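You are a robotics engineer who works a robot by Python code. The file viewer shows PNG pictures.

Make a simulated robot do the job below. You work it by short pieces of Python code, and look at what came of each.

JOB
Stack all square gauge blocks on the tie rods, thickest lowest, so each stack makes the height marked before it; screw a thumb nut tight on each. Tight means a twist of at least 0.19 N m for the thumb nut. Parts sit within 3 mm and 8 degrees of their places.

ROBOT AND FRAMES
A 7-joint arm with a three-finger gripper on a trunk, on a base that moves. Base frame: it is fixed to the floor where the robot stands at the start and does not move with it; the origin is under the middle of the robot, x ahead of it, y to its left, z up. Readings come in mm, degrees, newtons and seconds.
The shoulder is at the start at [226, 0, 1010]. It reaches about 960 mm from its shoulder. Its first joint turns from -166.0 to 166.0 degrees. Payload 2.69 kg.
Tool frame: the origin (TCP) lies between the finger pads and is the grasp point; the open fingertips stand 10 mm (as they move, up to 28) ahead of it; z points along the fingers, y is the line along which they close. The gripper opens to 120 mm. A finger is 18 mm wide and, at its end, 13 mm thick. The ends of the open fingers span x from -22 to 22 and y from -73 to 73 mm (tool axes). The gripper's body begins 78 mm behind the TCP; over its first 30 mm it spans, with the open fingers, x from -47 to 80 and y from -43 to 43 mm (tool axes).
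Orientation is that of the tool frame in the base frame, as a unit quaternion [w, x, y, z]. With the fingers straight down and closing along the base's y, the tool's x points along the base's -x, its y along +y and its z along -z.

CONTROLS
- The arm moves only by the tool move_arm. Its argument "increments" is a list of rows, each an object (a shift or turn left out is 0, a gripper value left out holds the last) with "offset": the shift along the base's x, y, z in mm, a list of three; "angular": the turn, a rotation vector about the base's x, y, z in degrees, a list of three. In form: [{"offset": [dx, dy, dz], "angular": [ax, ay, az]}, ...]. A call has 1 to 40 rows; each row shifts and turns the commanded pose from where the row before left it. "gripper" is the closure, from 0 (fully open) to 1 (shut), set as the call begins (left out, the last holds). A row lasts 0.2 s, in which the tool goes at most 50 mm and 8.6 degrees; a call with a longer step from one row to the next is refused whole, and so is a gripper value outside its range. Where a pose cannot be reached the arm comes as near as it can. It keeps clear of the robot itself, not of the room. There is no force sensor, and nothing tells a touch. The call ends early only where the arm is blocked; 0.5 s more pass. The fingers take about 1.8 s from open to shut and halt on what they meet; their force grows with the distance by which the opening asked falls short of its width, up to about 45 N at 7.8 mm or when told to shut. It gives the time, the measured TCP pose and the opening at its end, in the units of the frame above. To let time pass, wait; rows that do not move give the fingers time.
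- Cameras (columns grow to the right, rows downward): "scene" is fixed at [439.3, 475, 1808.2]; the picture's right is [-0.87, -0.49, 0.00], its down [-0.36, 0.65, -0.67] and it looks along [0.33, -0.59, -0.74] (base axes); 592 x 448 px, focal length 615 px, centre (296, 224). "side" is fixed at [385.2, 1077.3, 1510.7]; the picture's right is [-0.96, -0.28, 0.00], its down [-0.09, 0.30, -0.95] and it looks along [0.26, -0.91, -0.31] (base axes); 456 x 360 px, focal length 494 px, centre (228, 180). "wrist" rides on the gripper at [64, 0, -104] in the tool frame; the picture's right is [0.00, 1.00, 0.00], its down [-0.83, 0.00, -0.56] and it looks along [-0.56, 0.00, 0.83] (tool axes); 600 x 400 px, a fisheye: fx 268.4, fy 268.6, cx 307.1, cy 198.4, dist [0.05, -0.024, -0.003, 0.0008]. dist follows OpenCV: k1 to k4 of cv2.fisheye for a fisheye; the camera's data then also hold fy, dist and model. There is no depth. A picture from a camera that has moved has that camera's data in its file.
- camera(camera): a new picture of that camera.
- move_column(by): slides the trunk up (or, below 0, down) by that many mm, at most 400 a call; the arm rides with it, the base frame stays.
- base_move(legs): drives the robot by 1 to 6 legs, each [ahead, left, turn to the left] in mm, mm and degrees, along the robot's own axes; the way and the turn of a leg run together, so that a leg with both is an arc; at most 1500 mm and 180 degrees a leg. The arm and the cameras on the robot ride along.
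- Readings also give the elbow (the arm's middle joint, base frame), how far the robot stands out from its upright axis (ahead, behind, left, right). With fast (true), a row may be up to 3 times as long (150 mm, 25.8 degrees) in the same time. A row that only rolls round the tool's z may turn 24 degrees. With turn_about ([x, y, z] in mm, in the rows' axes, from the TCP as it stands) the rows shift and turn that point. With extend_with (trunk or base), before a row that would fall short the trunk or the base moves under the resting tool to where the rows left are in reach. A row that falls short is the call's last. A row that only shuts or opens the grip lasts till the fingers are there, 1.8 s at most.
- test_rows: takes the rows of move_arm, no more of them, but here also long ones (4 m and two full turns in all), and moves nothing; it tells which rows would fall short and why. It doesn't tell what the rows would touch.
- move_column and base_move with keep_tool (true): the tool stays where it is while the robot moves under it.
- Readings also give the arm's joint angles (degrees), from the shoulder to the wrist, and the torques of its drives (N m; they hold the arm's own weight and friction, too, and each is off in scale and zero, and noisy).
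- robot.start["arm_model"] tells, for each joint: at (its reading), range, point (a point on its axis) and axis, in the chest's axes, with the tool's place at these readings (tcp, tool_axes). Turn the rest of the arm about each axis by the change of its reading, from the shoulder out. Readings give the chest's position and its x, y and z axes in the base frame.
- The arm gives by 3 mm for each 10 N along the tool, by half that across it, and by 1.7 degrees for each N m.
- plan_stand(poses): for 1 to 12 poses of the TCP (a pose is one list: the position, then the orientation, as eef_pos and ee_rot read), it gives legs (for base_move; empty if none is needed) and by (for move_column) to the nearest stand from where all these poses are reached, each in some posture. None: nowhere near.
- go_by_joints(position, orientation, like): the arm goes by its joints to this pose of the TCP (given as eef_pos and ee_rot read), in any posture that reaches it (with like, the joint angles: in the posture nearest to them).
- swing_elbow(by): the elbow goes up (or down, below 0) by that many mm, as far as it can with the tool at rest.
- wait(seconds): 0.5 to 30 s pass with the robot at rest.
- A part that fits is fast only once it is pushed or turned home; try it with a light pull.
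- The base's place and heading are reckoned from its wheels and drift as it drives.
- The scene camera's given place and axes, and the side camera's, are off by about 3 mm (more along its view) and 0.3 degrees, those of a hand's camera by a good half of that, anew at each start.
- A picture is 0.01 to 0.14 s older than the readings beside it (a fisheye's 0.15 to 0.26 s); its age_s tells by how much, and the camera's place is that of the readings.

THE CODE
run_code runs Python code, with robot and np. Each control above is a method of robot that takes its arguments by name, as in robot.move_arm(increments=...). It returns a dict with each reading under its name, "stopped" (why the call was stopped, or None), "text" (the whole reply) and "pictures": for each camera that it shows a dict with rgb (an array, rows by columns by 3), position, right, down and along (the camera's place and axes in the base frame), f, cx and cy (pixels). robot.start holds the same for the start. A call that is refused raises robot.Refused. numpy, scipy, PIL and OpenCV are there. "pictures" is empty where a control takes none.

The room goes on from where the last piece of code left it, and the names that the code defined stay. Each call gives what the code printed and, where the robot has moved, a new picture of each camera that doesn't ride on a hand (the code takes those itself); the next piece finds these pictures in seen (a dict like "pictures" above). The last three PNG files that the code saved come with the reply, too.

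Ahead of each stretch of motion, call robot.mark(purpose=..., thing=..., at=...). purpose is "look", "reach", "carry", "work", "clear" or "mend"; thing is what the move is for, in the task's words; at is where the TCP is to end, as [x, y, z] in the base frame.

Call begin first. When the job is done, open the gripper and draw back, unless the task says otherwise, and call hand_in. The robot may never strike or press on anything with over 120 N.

Request:
begin()

```text
The code runs in /workdir/runs/start0.
t: 0.0
eef_pos: [300.3, -307.3, 1000.7]
ee_rot: [0.0, 0.0, 1.0, 0.0]
grip_width: 119.6
joint angles: [13.8, 98.2, 54.1, 126.3, 60.2, 112.5, 31.2]
joint torques: [-1.56, 11.85, -7.47, -4.41, 0.06, -0.13, -0.16]
elbow: [561.3, -114.8, 1081.1]
trunk travel left (down, up): [-587.0, 27.0]
robot x, y, heading: [1.5, 1.0, -0.1]
stands out: [629.0, 306.0, 306.0, 389.0]
chest position: [124.3, -0.9, 1008.8]
chest axes: [[1.0, 0.0, 0.0], [0.0, 1.0, 0.0], [0.0, 0.0, 1.0]]
at 0 s; pictures: scene, side
```

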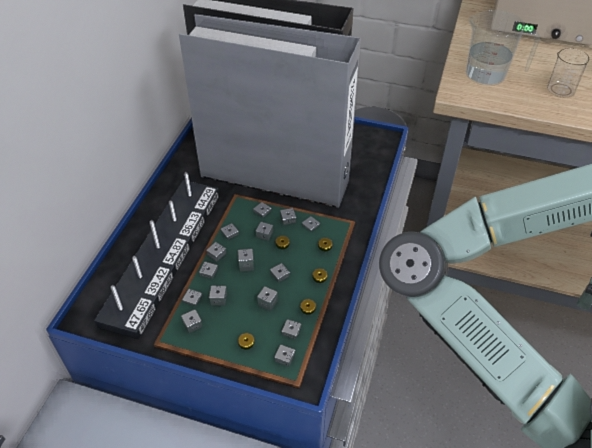

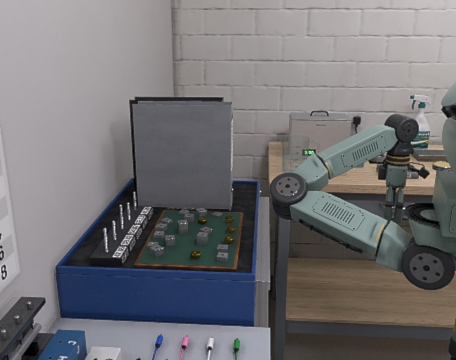

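```python
from PIL import Image
import cv2, json
s=robot.start
print({k:v for k,v in s.items() if k!='pictures'})
for k,p in s['pictures'].items():
    print(k,{a:b for a,b in p.items() if a!='rgb'})
def up(rgb,box,sc,name):
    im=Image.fromarray(rgb).crop(box); im=im.resize((int(im.width*sc),int(im.height*sc)),Image.BICUBIC); im.save(name)
up(s['pictures']['scene']['rgb'],(80,160,370,400),4.5,'a.png')
up(s['pictures']['side']['rgb'],(80,180,270,290),6,'b.png')
w=robot.camera(camera='wrist')
print({a:b for a,b in w['pictures']['wrist'].items() if a!='rgb'})
Image.fromarray(w['pictures']['wrist']['rgb']).save('c.png')
```

```text
{'stopped': None, 'text': 't: 0.0\neef_pos: [300.3, -307.3, 1000.7]\nee_rot: [0.0, 0.0, 1.0, 0.0]\ngrip_width: 119.6\njoint angles: [13.8, 98.2, 54.1, 126.3, 60.2, 112.5, 31.2]\njoint torques: [-1.56, 11.85, -7.47, -4.41, 0.06, -0.13, -0.16]\nelbow: [561.3, -114.8, 1081.1]\ntrunk travel left (down, up): [-587.0, 27.0]\nrobot x, y, heading: [1.5, 1.0, -0.1]\nstands out: [629.0, 306.0, 306.0, 389.0]\nchest position: [124.3, -0.9, 1008.8]\nchest axes: [[1.0, 0.0, 0.0], [0.0, 1.0, 0.0], [0.0, 0.0, 1.0]]', 't': 0.0, 'eef_pos': [300.3, -307.3, 1000.7], 'ee_rot': [0.0, 0.0, 1.0, 0.0], 'grip_width': 119.6, 'joint angles': [13.8, 98.2, 54.1, 126.3, 60.2, 112.5, 31.2], 'joint torques': [-1.56, 11.85, -7.47, -4.41, 0.06, -0.13, -0.16], 'elbow': [561.3, -114.8, 1081.1], 'trunk travel left (down, up)': [-587.0, 27.0], 'robot x, y, heading': [1.5, 1.0, -0.1], 'stands out': [629.0, 306.0, 306.0, 389.0], 'chest position': [124.3, -0.9, 1008.8], 'chest axes': [[1.0, 0.0, 0.0], [0.0, 1.0, 0.0], [0.0, 0.0, 1.0]], 'arm_model': {'at': [13.84, 98.22, 54.1, 126.3, 60.23, 112.52, 31.16], 'range': [[-164.0, 164.0], [-66.0, 124.0], [-147.0, 147.0], [2.0, 147.0], [-164.0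, 164.0], [-115.0, 115.0], [-172.0, 172.0]], 'point': [[100.0, 0.0, 100.0], [100.0, 0.0, 0.0], [203.8, -25.6, 15.4], [436.2, -112.3, 71.9], [366.7, -190.0, 132.2], [173.2, -306.9, 226.0], [173.2, -306.9, 156.0]], 'axis': [[0.0, 0.0, -1.0], [-0.2392, -0.971, 0.0], [0.961, -0.2368, 0.1429], [-0.0278, -0.597, -0.8018], [-0.7907, -0.4775, 0.383], [0.517, -0.856, 0.0002], [0.0001, -0.0002, -1.0]], 'slides': [False, False, False, False, False, False, False], 'tcp': [173.2, -307.0, -9.4], 'tool_axes': [[-1.0, 0.0005, -0.0001], [0.0005, 1.0, -0.0002], [0.0001, -0.0002, -1.0]]}}
scene {'position': array([ 439.3,  475. , 1808.2]), 'right': array([-0.8739, -0.4861,  0.    ]), 'down': array([-0.3606,  0.6483, -0.6705]), 'along': array([ 0.326 , -0.586 , -0.7419]), 'f': 615.4, 'cx': 296.0, 'cy': 224.0, 'age_s': 0.07}
wrist {'position': array([ 235.8, -308.9, 1103.6]), 'right': array([-4.7e-03,  1.0e+00, -5.0e-04]), 'down': array([0.8314, 0.0042, 0.5557]), 'along': array([ 0.5557,  0.0021, -0.8314]), 'f': 268.4, 'cx': 307.1, 'cy': 198.4, 'fy': 268.6, 'dist': array([ 0.05  , -0.024 , -0.003 ,  0.0008]), 'model': 'fisheye', 'age_s': 0.225}
side {'position': array([ 385.2, 1077.3, 1510.7]), 'right': array([-0.9605, -0.2782,  0.    ]), 'down': array([-0.0856,  0.2957, -0.9514]), 'along': array([ 0.2647, -0.9139, -0.3078]), 'f': 494.5, 'cx': 228.0, 'cy': 180.0, 'age_s': 0.091}
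{'position': array([ 235.8, -308.9, 1103.6]), 'right': array([-4.7e-03,  1.0e+00, -5.0e-04]), 'down': array([0.8314, 0.0042, 0.5557]), 'along': array([ 0.5557,  0.0021, -0.8314]), 'f': 268.4, 'cx': 307.1, 'cy': 198.4, 'fy': 268.6, 'dist': array([ 0.05  , -0.024 , -0.003 ,  0.0008]), 'model': 'fisheye', 'age_s': 0.225}
at 0 s; pictures: a.png, b.png, c.png
```

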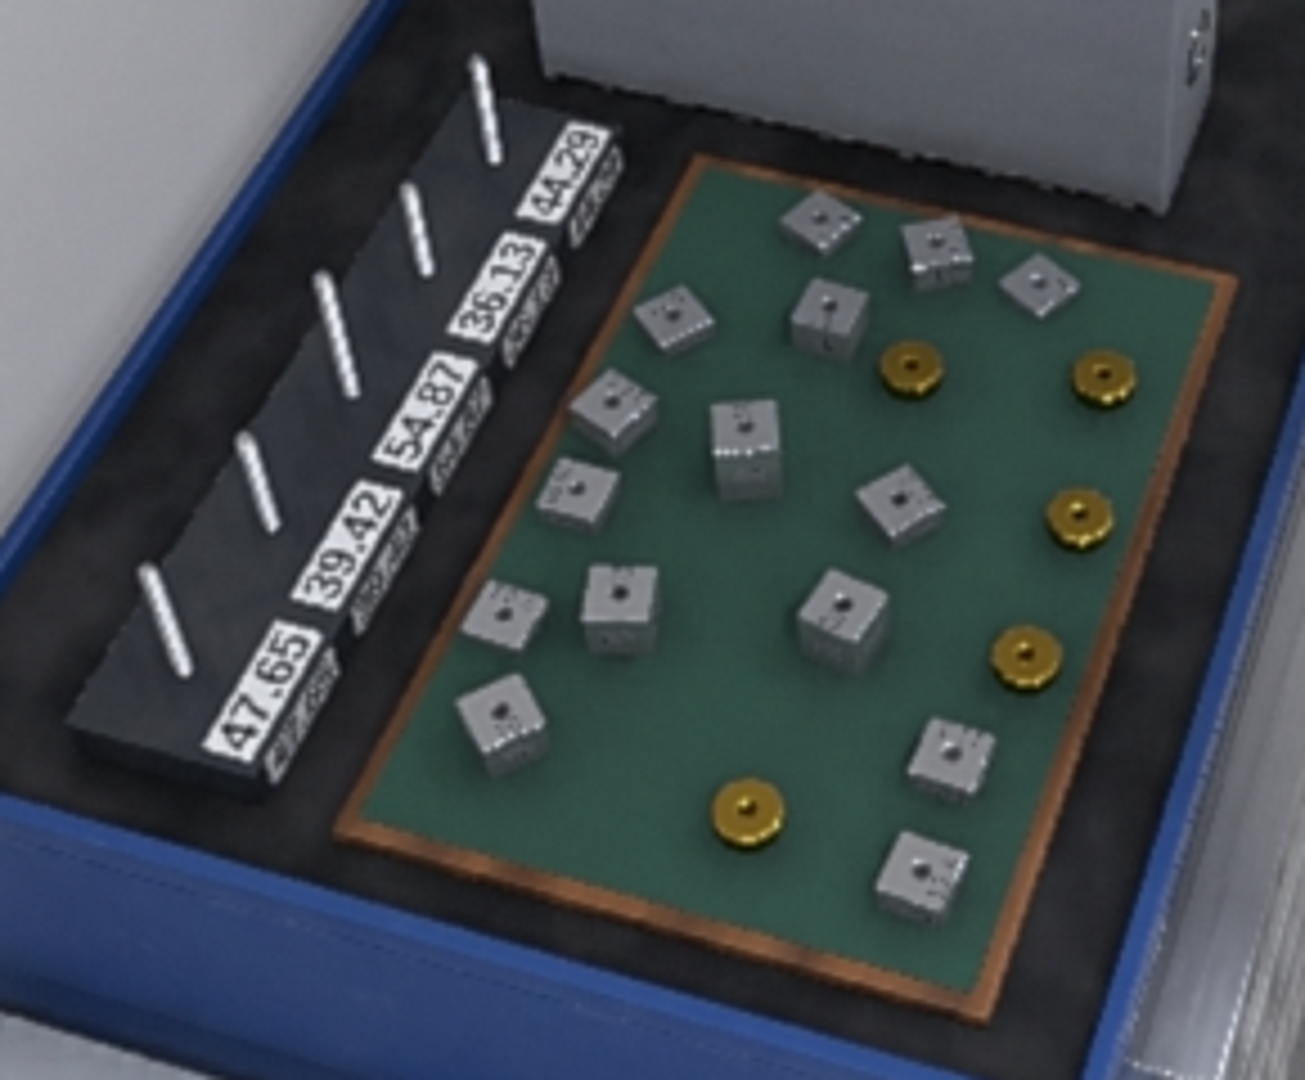

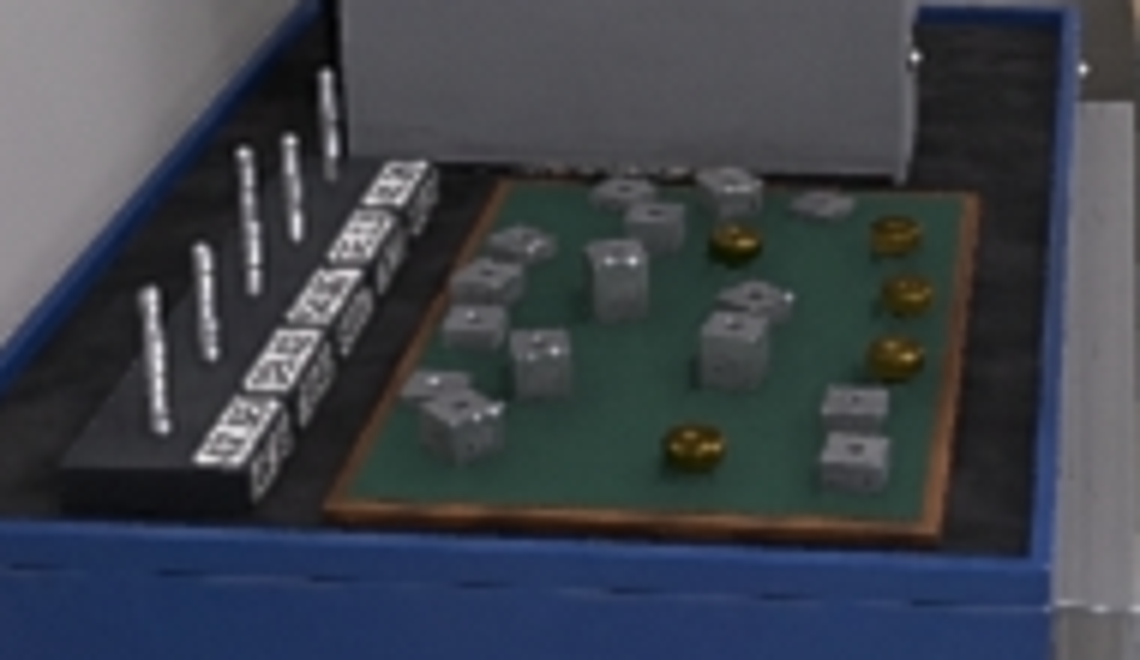

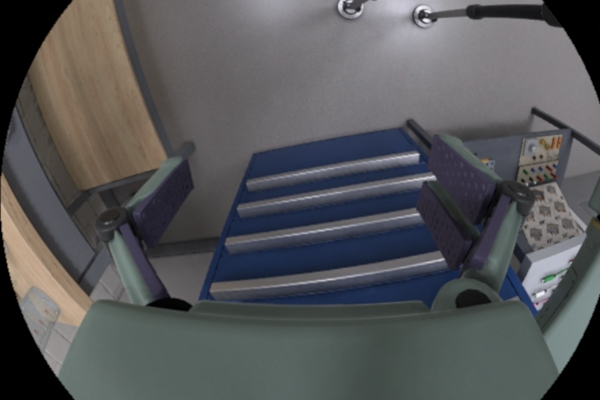

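```python
from scipy.spatial.transform import Rotation as Rot
from scipy.optimize import least_squares
def ray(p,u,v):
    if p.get('model')=='fisheye':
        K=np.array([[p['f'],0,p['cx']],[0,p['fy'],p['cy']],[0,0,1.]])
        xd=(u-p['cx'])/p['f']; yd=(v-p['cy'])/p['fy']; td=np.hypot(xd,yd); k=p['dist']; t=td
        for _ in range(20):
            t=t-(t*(1+k[0]*t**2+k[1]*t**4+k[2]*t**6+k[3]*t**8)-td)/(1+3*k[0]*t**2+5*k[1]*t**4+7*k[2]*t**6+9*k[3]*t**8)
        s_=np.sin(t)/max(td,1e-9); d=p['right']*xd*s_+p['down']*yd*s_+p['along']*np.cos(t)
    else:
        d=p['right']*(u-p['cx'])/p['f']+p['down']*(v-p['cy'])/p['f']+p['along']
    return np.array(p['position'],float),d/np.linalg.norm(d)
def proj(p,X):
    X=np.asarray(X,float); d=X-p['position']; x=d@p['right'];y=d@p['down'];z=d@p['along']
    if p.get('model')=='fisheye':
        r=np.hypot(x,y); t=np.arctan2(r,z);k=p['dist']; td=t*(1+k[0]*t**2+k[1]*t**4+k[2]*t**6+k[3]*t**8)
        s_=td/np.maximum(r,1e-9)
        return np.stack([p['cx']+p['f']*x*s_,p['cy']+p['fy']*y*s_],-1)
    return np.stack([p['cx']+p['f']*x/z,p['cy']+p['f']*y/z],-1)
def tri(obs):
    A=np.zeros((3,3));b=np.zeros(3)
    for p,u,v in obs:
        o,d=ray(p,u,v);M=np.eye(3)-np.outer(d,d);A+=M;b+=M@o
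    X=np.linalg.solve(A,b)
    return X,[np.round(proj(p,X)-[u,v],1) for p,u,v in obs]
def onz(p,u,v,z):
    o,d=ray(p,u,v);return o+d*(z-o[2])/d[2]
SC=s['pictures']['scene'];SD=s['pictures']['side']
a=lambda u,v:(SC,80+u/4.5-.5,160+v/4.5-.5)
b=lambda u,v:(SD,80+u/6-.5,180+v/6-.5)
pts={'rod1b':((186,673),(163,432)),'rod1t':((148,568),(149,290)),'rod2b':((274,528),(211,358)),'rod2t':((245,436),(203,247)),
'rod3b':((353,395),(254,291)),'rod3t':((321,275),(245,150)),'rod4b':((428,274),(296,239)),'rod4t':((408,187),(290,137)),'rod5b':((495,161),(332,178)),'rod5t':((477,60),(326,72)),
'matA':((337,830),(326,508)),'matB':((990,1015),(940,530)),'matC':((1238,278),(978,195)),'matD':((697,155),(499,180)),
'n1':((746,806),(693,440)),'n2':((1025,653),(895,350)),'n3':((1079,513),(908,289)),'n4':((1104,373),(896,229)),'n5':((911,364),(735,236)),
'A':((922,872),(856,448)),'B':((952,752),(855,396)),'C':((843,604),(735,325)),'D':((900,498),(757,296)),'E':((502,711),(462,406)),'F':((504,613),(434,383)),'G':((620,593),(541,341)),'H':((577,489),(476,315)),'I':((613,402),(489,272)),'J':((745,427),(618,251)),'K':((674,316),(522,240)),'L':((829,305),(655,212)),'M':((821,218),(624,188)),'N':((936,242),(730,179)),'O':((1039,283),(824,203)),
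'bindL':((545,76),(347,160)),'bindR':((1165,212),(900,180))}
P0={}
for k,(p1,p2) in pts.items():
    X,r=tri([a(*p1),b(*p2)]);P0[k]=X;print(k,X.round(1),r)
print(tri([(SC,180,35),(SD,131,102)]),tri([(SC,348,63),(SD,231,103)]))
```

```text
rod1b [964.3 119.4 978.6] [array([-1.7, -0.7]), array([1.2, 0.4])]
rod1t [ 965.8  118.3 1039.7] [array([-2. , -0.8]), array([1.3, 0.5])]
rod2b [978.1  53.1 979.8] [array([-2. , -0.8]), array([1.3, 0.5])]
rod2t [ 980.4   50.5 1029.5] [array([-1.5, -0.6]), array([1. , 0.4])]
rod3b [991.7 -12.3 981.5] [array([-2.2, -0.9]), array([1.4, 0.5])]
rod3t [ 993.1  -14.1 1047.9] [array([-1.8, -0.8]), array([1.1, 0.4])]
rod4b [1006.7  -80.8  977.6] [array([-1.8, -0.8]), array([1.2, 0.4])]
rod4t [1006.4  -80.4 1028.7] [array([-1.7, -0.7]), array([1.1, 0.4])]
rod5b [1017.6 -142.5  983.6] [array([-2.1, -0.9]), array([1.4, 0.5])]
rod5t [1020.  -146.3 1037. ] [array([-1.8, -0.8]), array([1.2, 0.4])]
matA [882.9 140.1 967. ] [array([-1.8, -0.7]), array([1.2, 0.4])]
matB [649.1  91.2 967.6] [array([-1.3, -0.6]), array([0.9, 0.1])]
matC [ 720.3 -246.3  968.9] [array([-1.8, -0.6]), array([1.1, 0.2])]
matD [ 954.6 -198.8  968.5] [array([-2.1, -0.9]), array([1.4, 0.4])]
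n1 [757.5  69.  980.2] [array([-1.2, -0.5]), array([0.8, 0.2])]
n2 [703.  -32.9 981.6] [array([-1.1, -0.5]), array([0.7, 0.1])]
n3 [715.9 -99.2 980.6] [array([-1.2, -0.5]), array([0.8, 0.1])]
n4 [ 739.9 -165.   980.7] [array([-1.4, -0.5]), array([0.9, 0.2])]
n5 [ 807.7 -130.7  982.8] [array([-1.5, -0.6]), array([1. , 0.2])]
A [690.9  63.4 983.2] [array([-1.4, -0.6]), array([0.9, 0.2])]
B [705.5  16.7 982.4] [array([-1.3, -0.5]), array([0.9, 0.2])]
C [767.  -12.2 993.9] [array([-1.4, -0.6]), array([0.9, 0.2])]
D [778.2 -72.6 980.7] [array([-1.1, -0.5]), array([0.7, 0.2])]
E [850.4  82.1 988.4] [array([-1.6, -0.6]), array([1.1, 0.3])]
F [881.7  40.8 975.5] [array([-1.8, -0.7]), array([1.2, 0.4])]
G [841.2  21.5 991.6] [array([-1.6, -0.6]), array([1. , 0.3])]
H [887.7 -16.4 981.5] [array([-1.6, -0.7]), array([1.1, 0.3])]
I [898.9 -57.1 983.7] [array([-1.7, -0.7]), array([1.1, 0.3])]
J [838.7 -60.8 999.8] [array([-1.3, -0.5]), array([0.8, 0.2])]
K [ 906.  -110.5  977.3] [array([-1.5, -0.6]), array([1. , 0.3])]
L [ 850.  -138.7  986.8] [array([-1.5, -0.6]), array([1. , 0.3])]
M [ 883.3 -185.7  977.3] [array([-1.8, -0.7]), array([1.2, 0.3])]
N [ 830.1 -189.4  986.6] [array([-1.6, -0.6]), array([1.1, 0.3])]
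O [ 786.3 -198.7  975.7] [array([-1.1, -0.4]), array([0.7, 0.1])]
bindL [1043.1 -210.4  965. ] [array([-2.4, -1. ]), array([1.6, 0.6])]
bindR [ 766.7 -271.2  962.2] [array([-2.1, -0.8]), array([1.4, 0.3])]
(array([1038.06852457, -205.35303892, 1284.08722986]), [array([-4.6, -2.4]), array([2.5, 1.3])]) (array([ 759.92908189, -255.90439647, 1288.7603829 ]), [array([-1.7, -0.6]), array([0.9, 0.2])])
at 0 s; pictures: none, as the robot has not moved
```

```python
W0=w['pictures']['wrist']
Image.fromarray(W0['rgb'][::-1,::-1]).resize((1500,1000),Image.BICUBIC).save('a.png')
up(SD['rgb'],(250,90,456,360),4.5,'b.png')
up(SC['rgb'],(280,0,592,448),2.6,'c.png')
for uv in [(350,8),(425,15),(252,153),(403,128),(190,148),(410,124),(535,110)]:
    print(uv,onz(W0,*uv,0).round(0))
```

```text
(350, 8) [ 111. -149.    0.]
(425, 15) [101. 155.   0.]
(252, 153) [ 728. -557.    0.]
(403, 128) [597. 116.   0.]
(190, 148) [ 693. -854.    0.]
(410, 124) [576. 146.   0.]
(535, 110) [419. 867.   0.]
at 0 s; pictures: a.png, b.png, c.png
```

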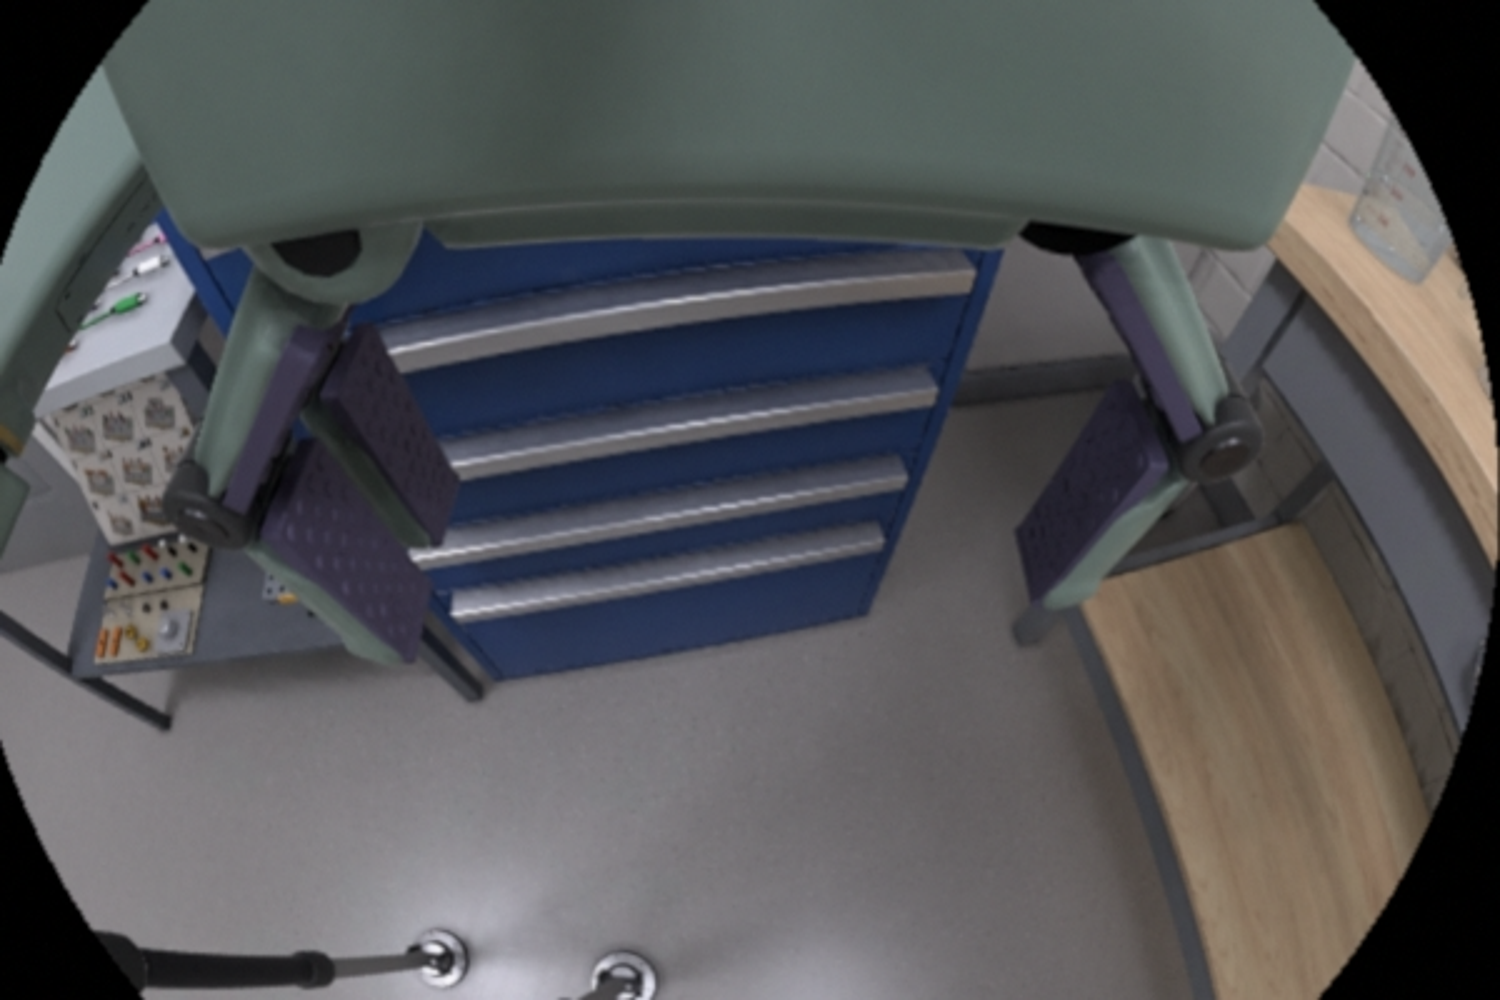

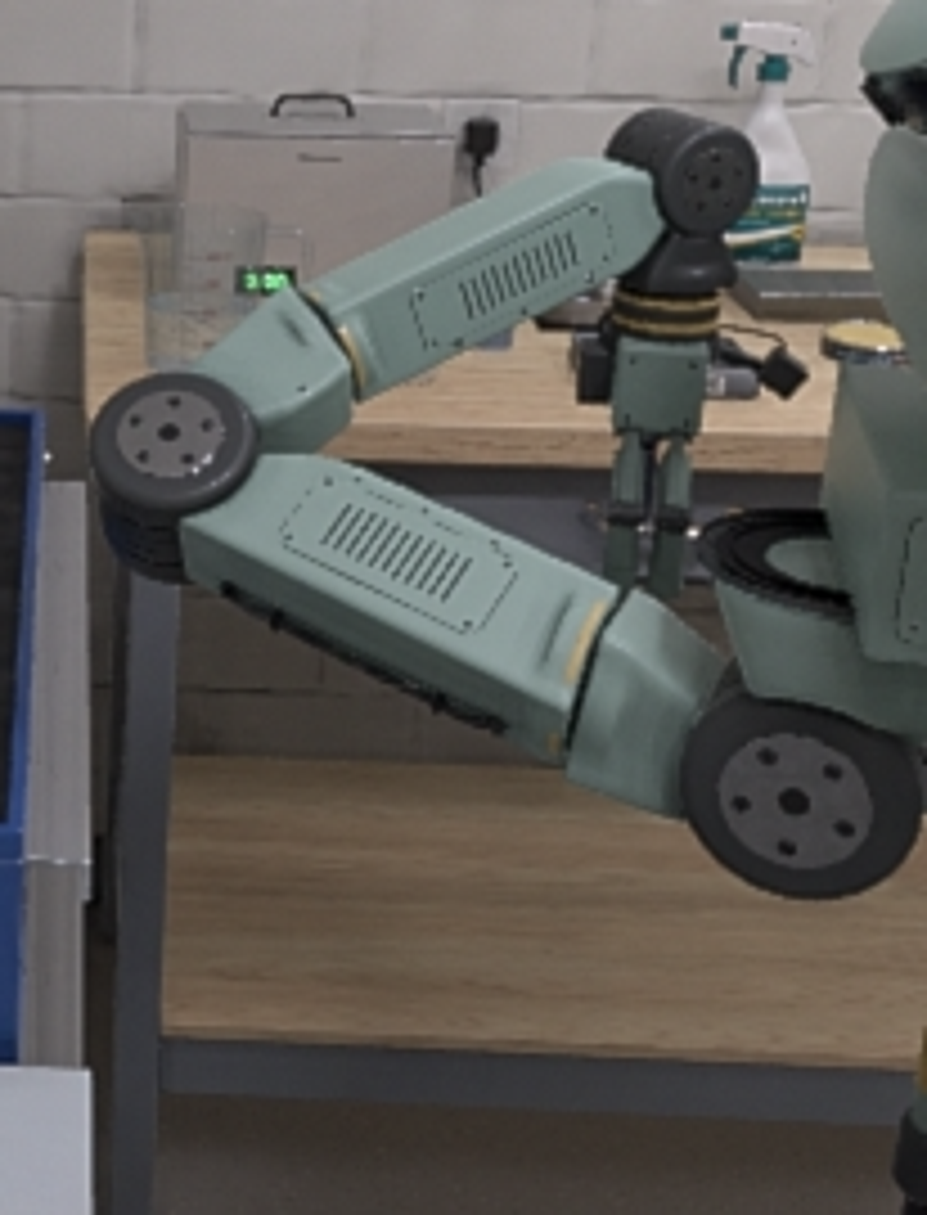

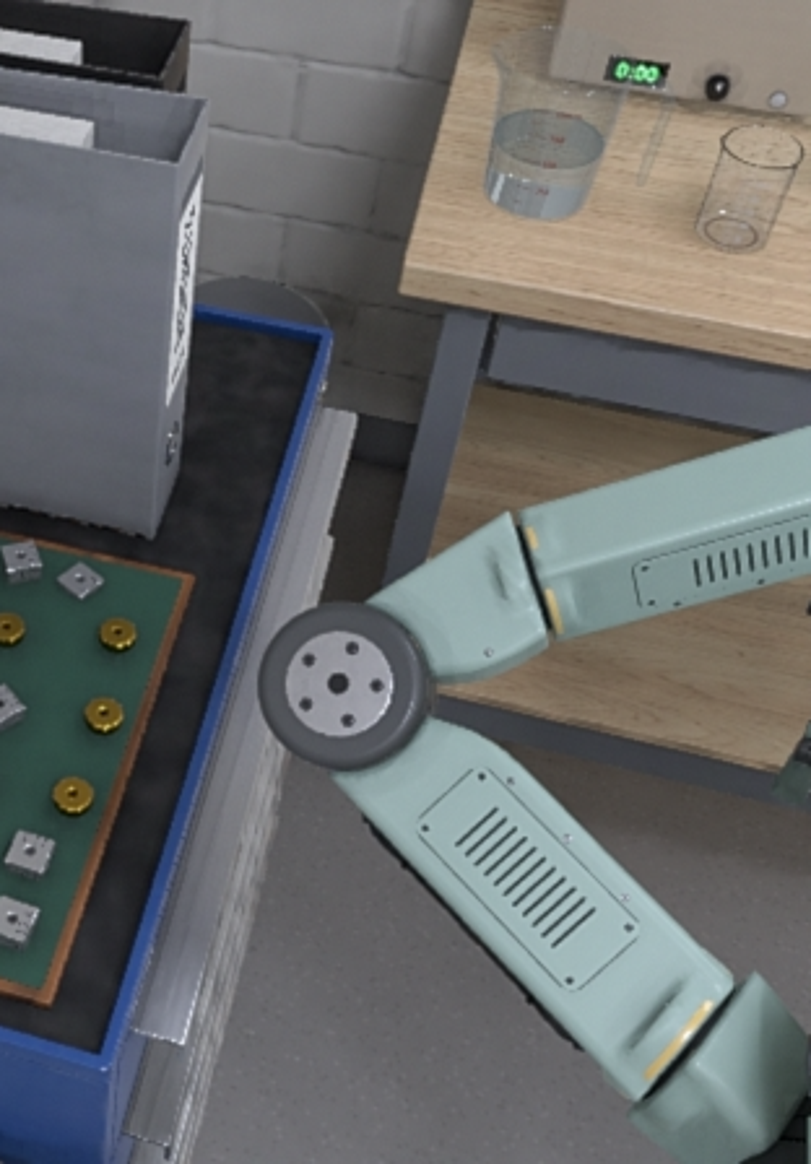

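```python
AM=s['arm_model']; q0=np.array(AM['at']); RG=np.array(AM['range']); PT=np.array(AM['point']); AX=np.array(AM['axis']); AX/=np.linalg.norm(AX,axis=1)[:,None]
TA=np.array(AM['tool_axes']).T
def fk(q,full=False):
    R=np.eye(3);t=np.zeros(3);pts=[]
    for i in range(7):
        pts.append(R@PT[i]+t)
        Ri=Rot.from_rotvec(AX[i]*np.radians(q[i]-q0[i])).as_matrix()
        t=R@(PT[i]-Ri@PT[i])+t;R=R@Ri
    p=R@np.array(AM['tcp'])+t
    return (p,R@TA,pts) if full else (p,R@TA)
def Rz(a): return Rot.from_euler('z',a,degrees=True).as_matrix()
RD=np.diag([-1.,1,-1])
def Rtool(yaw): return Rz(yaw)@RD
def quat(R):
    x,y,z,w_=Rot.from_matrix(R).as_quat();return [float(w_),float(x),float(y),float(z)]
def ikall(p,R,n=12,q2=None):
    # chest frame; fix joint 2 on a grid
    out=[]
    for j2 in ([q2] if q2 else np.arange(80,125,4)):
        for init in ([-30,j2,50,100,60,100,0],[30,j2,-50,100,-60,100,0]):
            def f(x):
                q=np.r_[x[0],j2,x[1:]];a_,b_=fk(q);return np.r_[a_-p,200*Rot.from_matrix(b_@R.T).as_rotvec()]
            x0=np.delete(np.array(init,float),1)
            r=least_squares(f,x0,bounds=(np.delete(RG[:,0],1),np.delete(RG[:,1],1)))
            if r.cost<0.5: out.append(np.r_[r.x[0],j2,r.x[1:]])
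    return out
TH=12.0
U=np.array([np.cos(np.radians(TH)),np.sin(np.radians(TH)),0]);V=np.array([-U[1],U[0],0])
for k in P0: print(k,round(P0[k]@U),round(P0[k]@V),end=' | ')
print()
def chest(bx,by,h,z=1035): 
    return np.array([bx,by,0])+Rz(h)@[123,-2,z],Rz(h)
c,Rc=chest(255,-20,12)
for nm,p in [('rod1 hi',P0['rod1t']+[0,0,45]),('rod3 hi',P0['rod3t']+[0,0,45]),('rod5 hi',P0['rod5t']+[0,0,45]),('A',P0['A']+[0,0,15]),('O',P0['O']+[0,0,15])]:
    print(nm)
    for q in ikall(Rc.T@(p-c),Rc.T@Rtool(12)):
        print('  ',q.round(0),(Rc@fk(q,True)[2][3]+c).round(0))
```

```text
rod1b 968 -84 | rod1t 969 -85 | rod2b 968 -151 | rod2t 969 -154 | rod3b 967 -218 | rod3t 968 -220 | rod4b 968 -288 | rod4t 968 -288 | rod5b 966 -351 | rod5t 967 -355 | matA 893 -47 | matB 654 -46 | matC 653 -391 | matD 892 -393 | n1 755 -90 | n2 681 -178 | n3 680 -246 | n4 689 -315 | n5 763 -296 | A 689 -82 | B 694 -130 | C 748 -171 | D 746 -233 | E 849 -96 | F 871 -143 | G 827 -154 | H 865 -201 | I 867 -243 | J 808 -234 | K 863 -296 | L 803 -312 | M 825 -365 | N 773 -358 | O 728 -358 | bindL 977 -423 | bindR 694 -425 | 
rod1 hi
   [-44. 108.  66.  85.  72. 115. 131.] [ 689.  287. 1160.]
   [  46.  108.  -66.   85.  -72.  115. -133.] [ 770. -140. 1160.]
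   [-46. 112.  70.  85.  68. 111. 132.] [ 677.  285. 1181.]
   [  48.  112.  -70.   85.  -68.  111. -135.] [ 759. -143. 1181.]
   [-47. 116.  74.  85.  64. 107. 134.] [ 666.  282. 1202.]
   [  50.  116.  -74.   85.  -64.  107. -137.] [ 747. -144. 1202.]
   [-48. 120.  77.  85.  60. 103. 136.] [ 655.  275. 1222.]
   [  51.  120.  -77.   85.  -60.  103. -139.] [ 735. -142. 1222.]
   [-49. 124.  81.  85.  56. 100. 138.] [ 646.  267. 1241.]
   [  52.  124.  -81.   85.  -56.  100. -141.] [ 723. -138. 1241.]
rod3 hi
   [-28. 112.  70.  80.  70. 112. 120.] [ 749.  208. 1181.]
   [  60.  112.  -70.   80.  -70.  112. -152.] [ 719. -198. 1181.]
   [-29. 116.  74.  80.  66. 108. 122.] [ 737.  208. 1201.]
   [  61.  116.  -74.   80.  -66.  108. -154.] [ 707. -196. 1201.]
   [-30. 120.  79.  80.  61. 105. 124.] [ 726.  205. 1221.]
   [  62.  120.  -79.   80.  -61.  105. -156.] [ 697. -191. 1221.]
   [-31. 124.  83.  80.  57. 101. 126.] [ 715.  200. 1240.]
   [  63.  124.  -83.   80.  -57.  101. -158.] [ 687. -184. 1240.]
rod5 hi
   [ -6. 108.  69.  68.  80. 115. 113.] [ 805.   99. 1158.]
   [  65.  108.  -69.   68.  -80.  115. -172.] [ 704. -226. 1158.]
   [ -7. 112.  75.  67.  74. 111. 114.] [ 797.  102. 1178.]
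   [ -8. 116.  81.  67.  68. 107. 116.] [ 787.  103. 1198.]
   [ -9. 120.  87.  67.  63. 104. 117.] [ 777.  102. 1217.]
   [ -9. 124.  93.  67.  57. 100. 119.] [ 766.   98. 1235.]
A
   [-65.  92.  46. 143.  51. 113.  93.] [ 581.  368. 1072.]
   [ 68.  92. -46. 143. -51. 113. -97.] [ 694. -260. 1072.]
   [-68.  96.  48. 143.  51. 109.  97.] [ 558.  371. 1096.]
   [  72.   96.  -48.  143.  -51.  109. -100.] [ 674. -271. 1096.]
   [-72. 100.  49. 143.  50. 105. 100.] [ 536.  370. 1120.]
   [  76.  100.  -49.  143.  -50.  105. -104.] [ 653. -278. 1120.]
   [-76. 104.  50. 143.  49. 101. 104.] [ 515.  367. 1144.]
   [  79.  104.  -50.  143.  -49.  101. -107.] [ 632. -282. 1144.]
   [-79. 108.  51. 143.  48.  97. 107.] [ 495.  360. 1167.]
   [  83.  108.  -51.  143.  -48.   97. -111.] [ 611. -283. 1167.]
   [-82. 112.  51. 143.  46.  93. 111.] [ 476.  351. 1190.]
   [  86.  112.  -51.  143.  -46.   93. -114.] [ 590. -281. 1190.]
   [-86. 116.  52. 143.  45.  89. 114.] [ 458.  339. 1212.]
   [  90.  116.  -52.  143.  -45.   89. -118.] [ 568. -276. 1212.]
   [-89. 120.  52. 143.  43.  86. 118.] [ 441.  325. 1234.]
   [  93.  120.  -52.  143.  -43.   86. -122.] [ 547. -269. 1234.]
   [-93. 124.  51. 143.  41.  82. 122.] [ 425.  308. 1254.]
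   [  97.  124.  -51.  143.  -41.   82. -125.] [ 527. -258. 1254.]
O
   [ -9.  92.  60. 118.  73. 115.  66.] [ 820.  123. 1065.]
   [ 104.   92.  -60.  118.  -73.  115. -161.] [ 493. -335. 1065.]
   [-11.  96.  63. 118.  71. 111.  68.] [ 814.  135. 1089.]
   [ 106.   96.  -63.  118.  -71.  111. -163.] [ 480. -333. 1089.]
   [-13. 100.  65. 118.  69. 106.  69.] [ 806.  144. 1112.]
   [ 108.  100.  -65.  118.  -69.  106. -164.] [ 469. -329. 1112.]
   [-15. 104.  67. 118.  66. 102.  71.] [ 797.  151. 1135.]
   [ 110.  104.  -67.  118.  -66.  102. -166.] [ 459. -323. 1135.]
   [-16. 108.  69. 118.  64.  98.  73.] [ 787.  156. 1158.]
   [ 111.  108.  -69.  118.  -64.   98. -168.] [ 451. -315. 1158.]
   [-18. 112.  71. 118.  62.  95.  75.] [ 776.  160. 1180.]
   [ 113.  112.  -71.  118.  -62.   95. -170.] [ 444. -306. 1180.]
   [-19. 116.  73. 118.  59.  91.  77.] [ 764.  161. 1202.]
   [ 114.  116.  -73.  118.  -59.   91. -172.] [ 439. -295. 1202.]
   [-21. 120.  75. 118.  57.  87.  79.] [ 751.  161. 1223.]
   [-22. 124.  77. 118.  54.  84.  81.] [ 737.  159. 1243.]
at 0 s; pictures: none, as the robot has not moved
```

```python
def B(u,v,z): return U*u+V*v+np.array([0,0,z])
def ik1(p,R,j2,init=None):
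    init=np.array([-30,j2,60,100,60,100,100.]) if init is None else init
    def f(x):
        q=np.r_[x[0],j2,x[1:]];a_,b_=fk(q);return np.r_[a_-p,200*Rot.from_matrix(b_@R.T).as_rotvec()]
    r=least_squares(f,np.delete(init,1),bounds=(np.delete(RG[:,0],1),np.delete(RG[:,1],1)))
    return np.r_[r.x[0],j2,r.x[1:]],r.cost
for bu,bv in [(235,-100),(235,-150),(215,-150),(215,-200),(240,-60)]:
    bb=B(bu,bv,0);c,Rc=chest(bb[0],bb[1],12);print(bu,bv,bb.round())
    for nm,p in [('rod1',B(968,-84,1090)),('rod3',B(968,-219,1100)),('rod5',B(968,-353,1090)),('A',B(689,-82,995)),('B',B(694,-130,995)),('n2',B(681,-178,995)),('n3',B(680,-246,995)),('M',B(825,-365,995))]:
        q,cst=ik1(Rc.T@(p-c),Rc.T@Rtool(12),116);print('   ',nm,q.round(0),round(cst,1))
print(tri([(SC,48,330),(SD,56,268)]),tri([(SC,190,118),(SD,134,180)]),tri([(SC,323,407),(SD,257,275)]))
print(robot.plan_stand(poses=[list(B(*p))+quat(Rtool(12)) for p in [(968,-84,1090),(968,-219,1100),(968,-353,1090),(689,-82,995),(681,-178,995),(689,-315,995)]]))
```

```text
235 -100 [251. -49.   0.]
    rod1 [-49. 116.  74.  83.  65. 108. 139.] 0.0
    rod3 [-31. 116.  74.  78.  66. 110. 125.] 0.0
    rod5 [-12. 116.  80.  67.  69. 109. 118.] 0.0
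    A [-91. 116.  54. 142.  47.  89. 121.] 0.0
    B [-79. 116.  55. 141.  47.  89. 110.] 0.0
    n2 [-67. 116.  54. 141.  47.  89.  98.] 0.0
    n3 [-49. 116.  59. 137.  50.  90.  84.] 0.0
    M [-23. 116.  79. 105.  62.  92.  94.] 0.0
235 -150 [261. -98.   0.]
    rod1 [-54. 116.  74.  82.  65. 108. 145.] 0.0
    rod3 [-38. 116.  73.  80.  66. 109. 130.] 0.0
    rod5 [-20. 116.  77.  73.  68. 108. 120.] 0.0
    A [-102.  116.   55.  140.   48.   89.  133.] 0.0
    B [-91. 116.  55. 141.  47.  89. 122.] 0.0
    n2 [-81. 116.  53. 143.  46.  89. 109.] 0.0
    n3 [-62. 116.  55. 140.  48.  89.  94.] 0.0
    M [-32. 116.  77. 111.  61.  92.  97.] 0.0
215 -150 [ 241. -102.    0.]
    rod1 [-51. 116.  76.  77.  67. 108. 147.] 0.0
    rod3 [-35. 116.  75.  75.  67. 110. 133.] 0.0
    rod5 [-17. 116.  79.  68.  69. 109. 123.] 0.0
    A [-98. 116.  58. 138.  50.  90. 133.] 0.0
    B [-88. 116.  58. 138.  49.  90. 122.] 0.0
    n2 [-78. 116.  56. 140.  48.  89. 110.] 0.0
    n3 [-61. 116.  58. 138.  50.  90.  96.] 0.0
    M [-31. 116.  78. 107.  62.  92. 100.] 0.0
215 -200 [ 252. -151.    0.]
    rod1 [-55. 116.  77.  74.  67. 108. 153.] 0.0
    rod3 [-41. 116.  75.  76.  67. 110. 137.] 0.0
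    rod5 [-25. 116.  78.  72.  68. 108. 126.] 0.0
    A [-105.  116.   61.  135.   52.   90.  143.] 0.0
    B [-97. 116.  59. 137.  50.  90. 133.] 0.0
    n2 [-90. 116.  56. 140.  48.  89. 122.] 0.0
    n3 [-74. 116.  56. 140.  48.  89. 106.] 0.0
    M [-40. 116.  76. 112.  61.  92. 104.] 0.0
240 -60 [247.  -9.   0.]
    rod1 [-45. 116.  73.  84.  65. 108. 133.] 0.0
    rod3 [-26. 116.  74.  77.  67. 110. 122.] 0.0
    rod5 [ -5. 116.  81.  63.  70. 109. 117.] 0.0
    A [-82. 116.  53. 142.  46.  89. 111.] 0.0
    B [-68. 116.  55. 140.  48.  89. 100.] 0.0
    n2 [-56. 116.  56. 140.  48.  89.  89.] 0.0
    n3 [-39. 116.  61. 134.  52.  90.  78.] 0.0
    M [-16. 116.  81. 101.  63.  93.  92.] 0.0
(array([1050.51736006,  201.04583256,  962.92458848]), [array([-2. , -0.8]), array([1.4, 0.5])]) (array([1104.36468189, -292.52487143, 1023.74655753]), [array([3.4, 1.8]), array([-2.2, -1. ])]) (array([600.2813825 , 102.87115636, 963.42076906]), [array([0.6, 0.2]), array([-0.4, -0.1])])
{'stopped': None, 'text': 'legs: [[300.0, -225.0, 0.0], [0.0, 0.0, 15.0]]\nby: 0.0', 'legs': [[300.0, -225.0, 0.0], [0.0, 0.0, 15.0]], 'by': 0.0, 'pictures': {}}
at 0 s; pictures: scene, side
```

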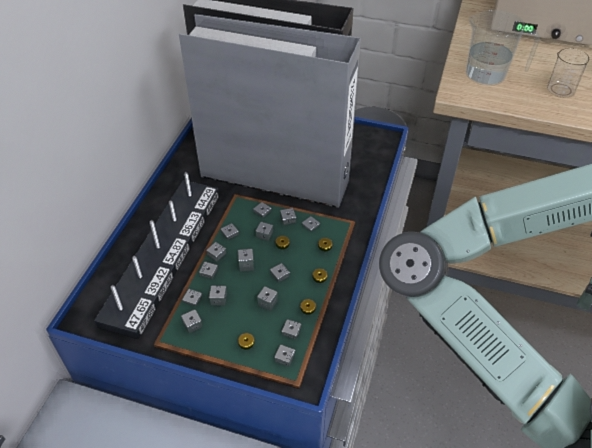

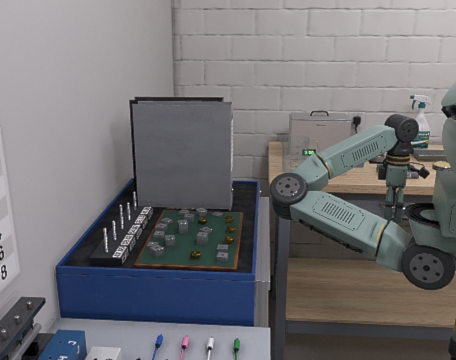

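```python
LOG=[]
def Rq(q): return Rot.from_quat([q[1],q[2],q[3],q[0]]).as_matrix()
ST={'p':np.array(s['eef_pos']),'R':Rq(s['ee_rot']),'r':s}
def upd(r,show=True):
    if 'eef_pos' in r:
        ST['p']=np.array(r['eef_pos'],float);ST['R']=Rq(r['ee_rot']);ST['r']=r
        LOG.append({k:v for k,v in r.items() if k not in('pictures','text')})
    if show: st()
    return r
def yaw_of(R): 
    return np.degrees(np.arctan2(-R[0,1],R[1,1]))
def uvz(p): 
    p=np.asarray(p);return np.stack([p@U,p@V,p[...,2]],-1)
def st():
    r=ST['r'];R=ST['R']
    print('t',r['t'],'uvz',uvz(ST['p']).round(1),'yaw %.1f'%yaw_of(R),'tilt',np.degrees([R[:,2]@U,R[:,2]@V]).round(2),'w',r['grip_width'],'q',np.round(r['joint angles']).astype(int).tolist(),'elb',uvz(np.array(r['elbow'])).round().tolist(),'ch',r['chest position'][2],'STOP:'+str(r['stopped']) if r['stopped'] else '')
def mkrows(p0,wps,dyaw=0,Rfix=None,vmax=36,wmax=7.5,rad=15,yaw_span=(0,1),minrows=1):
    P=[np.array(p0,float)]+[np.array(x,float) for x in wps]
    pts=[P[0]]
    for i in range(1,len(P)-1):
        a_,b_,c_=P[i-1],P[i],P[i+1];l1=np.linalg.norm(b_-a_);l2=np.linalg.norm(c_-b_)
        if l1<1e-6 or l2<1e-6: continue
        r_=min(rad,l1/2,l2/2);s1=b_+(a_-b_)*r_/l1;s2=b_+(c_-b_)*r_/l2
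        for t in np.linspace(0,1,9): pts.append((1-t)**2*s1+2*t*(1-t)*b_+t*t*s2)
    pts.append(P[-1]);pts=np.array(pts);L=np.r_[0,np.cumsum(np.linalg.norm(np.diff(pts,axis=0),axis=1))]
    n=minrows
    while True:
        k=np.arange(n)+.5;wt=np.minimum(1,np.minimum(k,n-k)/2.0+.05);f=np.r_[0,np.cumsum(wt)/wt.sum()]
        g=np.clip((f-yaw_span[0])/(yaw_span[1]-yaw_span[0]),0,1)
        if np.diff(f).max()*L[-1]<=vmax and np.diff(g).max()*abs(dyaw)<=wmax: break
        n+=1
    X=np.stack([np.interp(f*L[-1],L,pts[:,i]) for i in range(3)],1) if L[-1]>0 else np.repeat(pts[:1],n+1,0)
    rows=[]
    for i in range(n):
        an=np.array([0,0,(g[i+1]-g[i])*dyaw])
        if Rfix is not None and i==n-1: an=an+Rfix
        rows.append({'offset':[float(x) for x in X[i+1]-X[i]],'angular':[float(x) for x in an]})
    return rows
robot.mark(purpose='look',thing='markings on the gauge blocks',at=[float(x) for x in B(744,-120,1035)])
r=upd(robot.move_column(by=27))
rows=mkrows(ST['p'],[[450,-200,1040],[520,-20,1036]],rad=120)
print(len(rows),robot.test_rows(increments=rows)['text'])
```

```text
t 1.0 uvz [ 227.8 -362.8 1025. ] yaw -0.0 tilt [0. 0.] w 119.6 q [14, 98, 54, 126, 60, 112, 31] elb [525.0, -224.0, 1106.0] ch 1036.6 
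13 every row is in reach
at 1 s; pictures: scene, side
```

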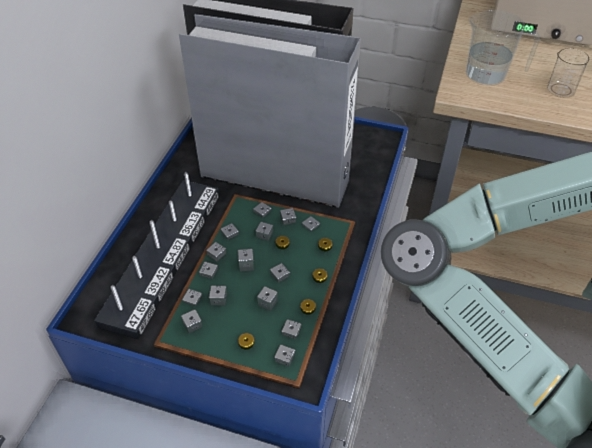

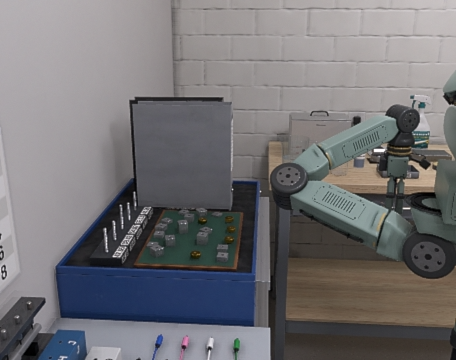

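```python
r=upd(robot.move_arm(increments=rows));print(r['text'])
```

```text
t 3.9 uvz [ 505.1 -128.4 1038.4] yaw -0.1 tilt [-0.14 -0.09] w 119.6 q [-66, 107, 54, 128, 53, 105, 108] elb [443.0, 211.0, 1162.0] ch 1034.9 
t: 3.9
eef_pos: [520.8, -20.6, 1038.4]
ee_rot: [-0.001, 0.001, 1.0, -0.001]
grip_width: 119.6
joint angles: [-66.3, 107.2, 54.4, 127.9, 53.4, 104.8, 107.9]
joint torques: [-1.24, 11.0, -7.19, -5.2, 0.22, -0.07, -0.19]
elbow: [388.9, 298.8, 1161.6]
joints allow a turn about the tool's z of: [70.0, -40.0]
trunk travel left (down, up): [-613.0, 0.0]
robot x, y, heading: [1.5, 1.0, -0.1]
stands out: [567.0, 306.0, 360.0, 306.0]
chest position: [126.5, -0.1, 1034.9]
chest axes: [[1.0, 0.0, 0.0], [0.0, 1.0, -0.0001], [0.0, 0.0001, 1.0]]
at 4 s; pictures: scene, side
```

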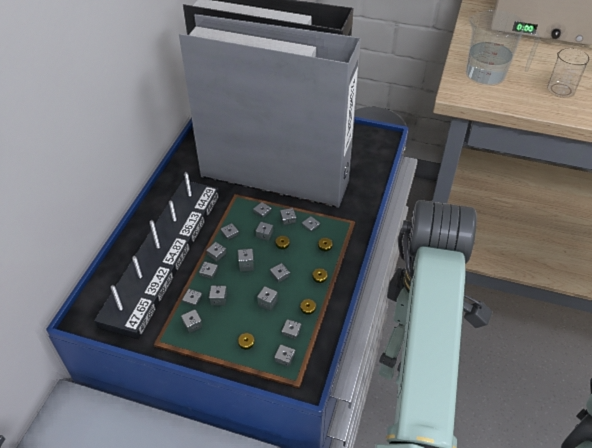

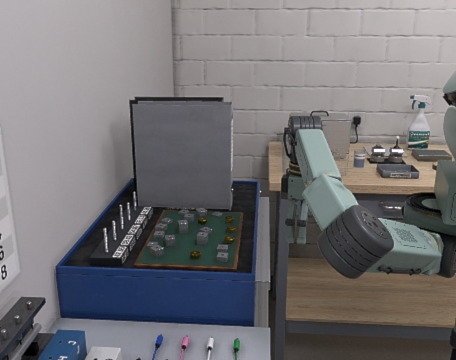

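```python
for a_ in (60,120,200,270,-60,-80):
    print(a_,robot.test_rows(increments=[{'angular':[0,0,a_/10]}]*10)['text'])
```

```text
60 every row is in reach
120 every row is in reach
200 every row is in reach
270 every row is in reach
-60 every row is in reach
-80 would fall short: row 10 (row 10: joint 6, 7 at its end (1 is at the shoulder); short by 1.0 mm and 8.0 degrees; another posture of the arm reaches the last pose; with extend_with the robot looks for a place from which the rows are in reach)
at 4 s; pictures: scene, side
```

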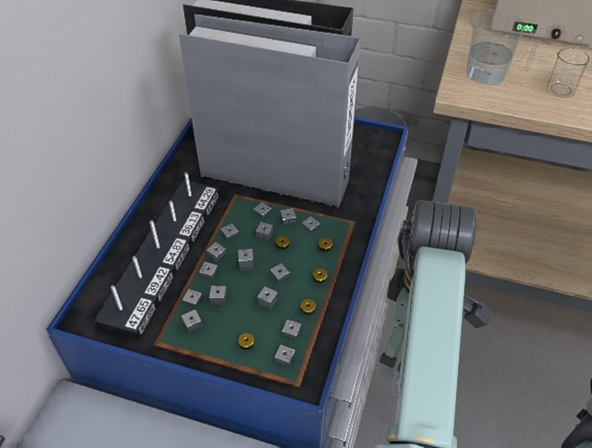

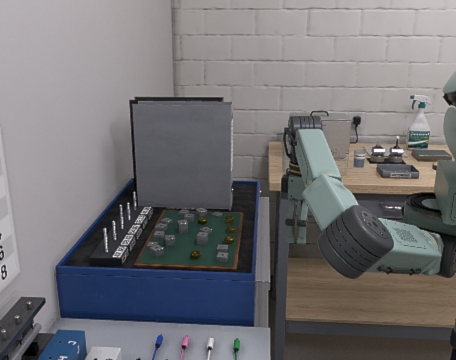

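```python
r=upd(robot.base_move(legs=[[233,-77,12.1]]));print(r['text'])
PICS=[]
def snap(n=6,tag=''):
    ims=[];p=None
    for i in range(n):
        r=robot.camera(camera='wrist');p=r['pictures']['wrist'];ims.append(p['rgb'].astype(np.float32))
    p=dict(p);p['img']=np.mean(ims,0);p['sd']=float(np.std(ims,0).mean());p['tag']=tag;p['tp']=ST['p'].copy();p['tR']=ST['R'].copy();p['w']=ST['r']['grip_width'];p['q']=ST['r']['joint angles']
    if 'CMD' in globals(): p['cp']=CMD['p'].copy();p['cyaw']=CMD['yaw']
    PICS.append(p);return p
def show(p,name='a.png',box=(0,0,600,320),sc=2.6,gain=1.0):
    im=Image.fromarray(np.clip(p['img']*gain,0,255).astype(np.uint8)).crop(box)
    im.resize((int(im.width*sc),int(im.height*sc)),Image.LANCZOS).save(name)
p=snap(tag='look1');print(p['sd'],p['position']);show(p)
```

```text
t 5.9 uvz [ 737.3 -111.4 1038.4] yaw 12.9 tilt [0. 0.] w 119.6 q [-66, 107, 54, 128, 53, 105, 108] elb [599.0, 201.0, 1162.0] ch 1035.7 
t: 5.9
eef_pos: [744.4, 44.3, 1038.4]
ee_rot: [0.0, -0.112, 0.994, 0.0]
grip_width: 119.6
joint angles: [-66.2, 107.3, 54.4, 127.9, 53.4, 104.8, 107.8]
joint torques: [-1.73, 10.54, -7.23, -5.31, 0.16, -0.11, -0.15]
elbow: [544.4, 321.4, 1161.9]
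trunk travel left (down, up): [-612.0, 1.0]
robot x, y, heading: [229.6, -50.7, 12.8]
stands out: [567.0, 306.0, 360.0, 306.0]
chest position: [353.5, -23.4, 1035.7]
chest axes: [[0.9751, 0.2219, -0.0002], [-0.2219, 0.9751, 0.0], [0.0002, 0.0, 1.0]]
4.017702579498291 [ 681.3   30.1 1142.6]
at 6 s; pictures: scene, side, a.png
```

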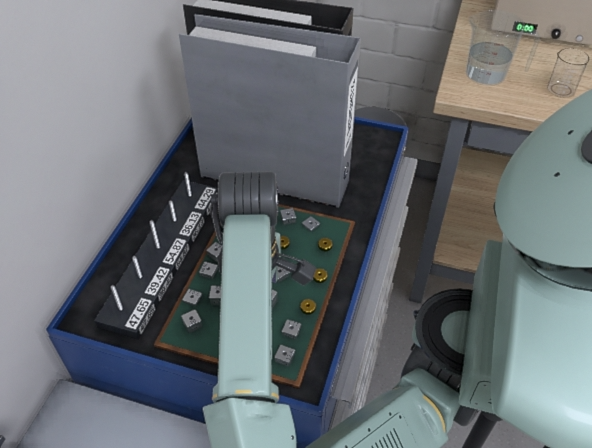

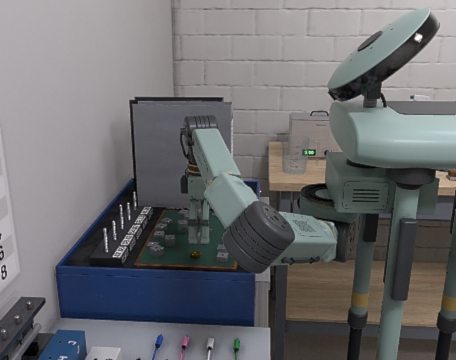

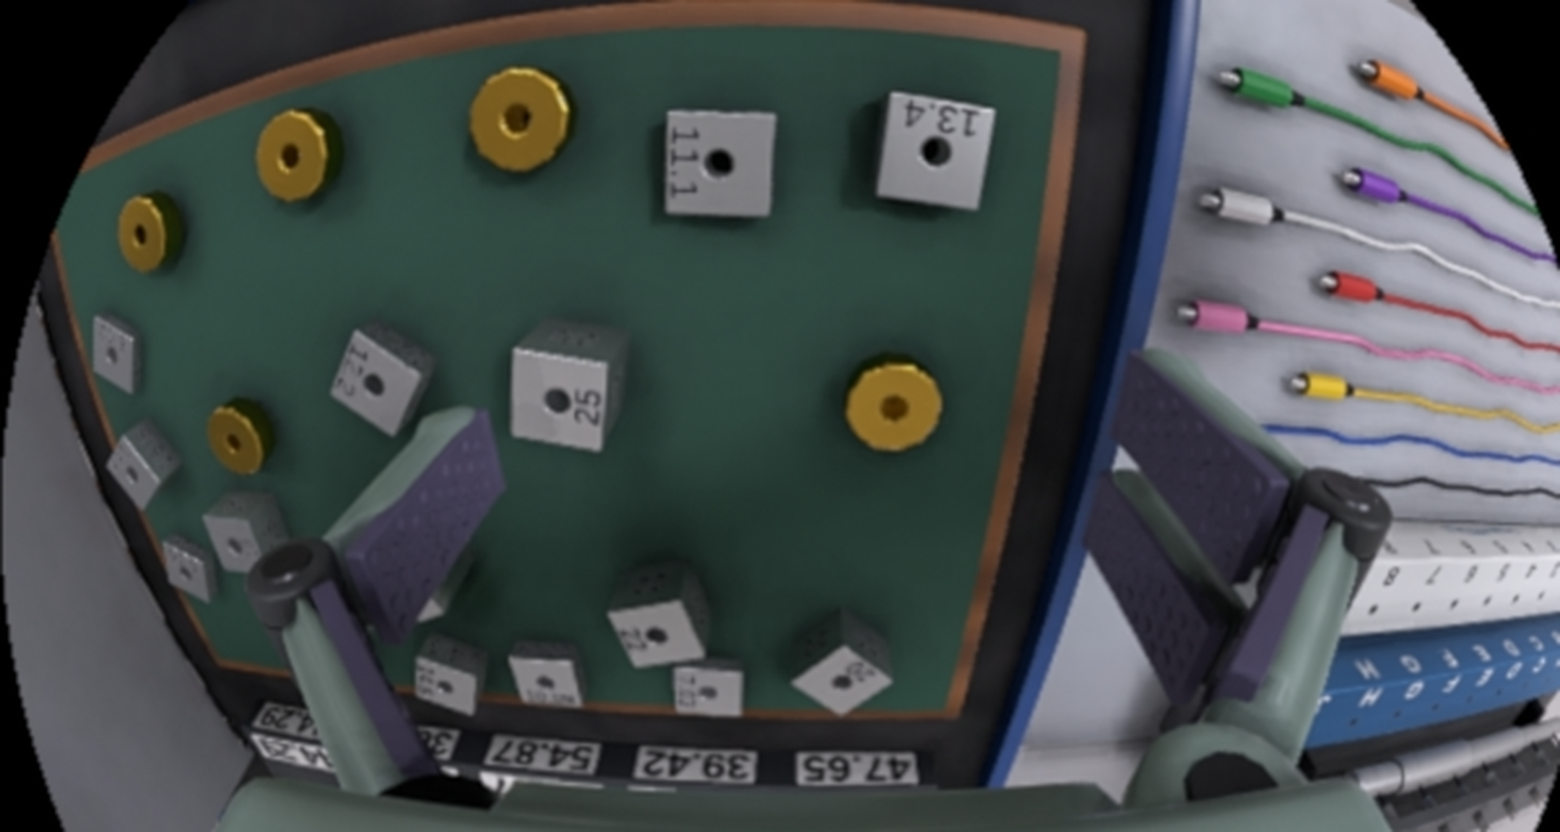

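```python
from PIL import ImageDraw
def ortho(p,u,v,z,half=20,res=0.15,img=None):
    # top view: picture up = +U (away from robot), right = -V
    n=int(2*half/res);g=(np.arange(n)-(n-1)/2)*res
    uu,vv=np.meshgrid(u-g,v-g,indexing='ij')
    X=uu[...,None]*U+vv[...,None]*V+np.array([0,0,z])
    px=proj(p,X).astype(np.float32)
    return cv2.remap(p['img'] if img is None else img,px[...,0],px[...,1],cv2.INTER_CUBIC)
def sheet(tiles,labels,cols,name,norm=True):
    h,w_=tiles[0].shape[:2];rows_=-(-len(tiles)//cols);im=Image.new('RGB',(cols*w_,rows_*h));d=ImageDraw.Draw(im)
    for i,(t,l) in enumerate(zip(tiles,labels)):
        if norm: 
            lo,hi=np.percentile(t,1),np.percentile(t,99.5);t=(t-lo)/(hi-lo+1e-6)*255
        im.paste(Image.fromarray(np.clip(t,0,255).astype(np.uint8)),((i%cols)*w_,(i//cols)*h));d.text(((i%cols)*w_+3,(i//cols)*h+3),l,fill=(255,255,0))
    im.save(name)
p=snap(24,'look1')
names='ABCDEFGHIJKLMNO'
sheet([ortho(p,*uvz(P0[k]),half=22,res=.16) for k in names],names,5,'a.png')
```

```text
at 6 s; pictures: a.png
```

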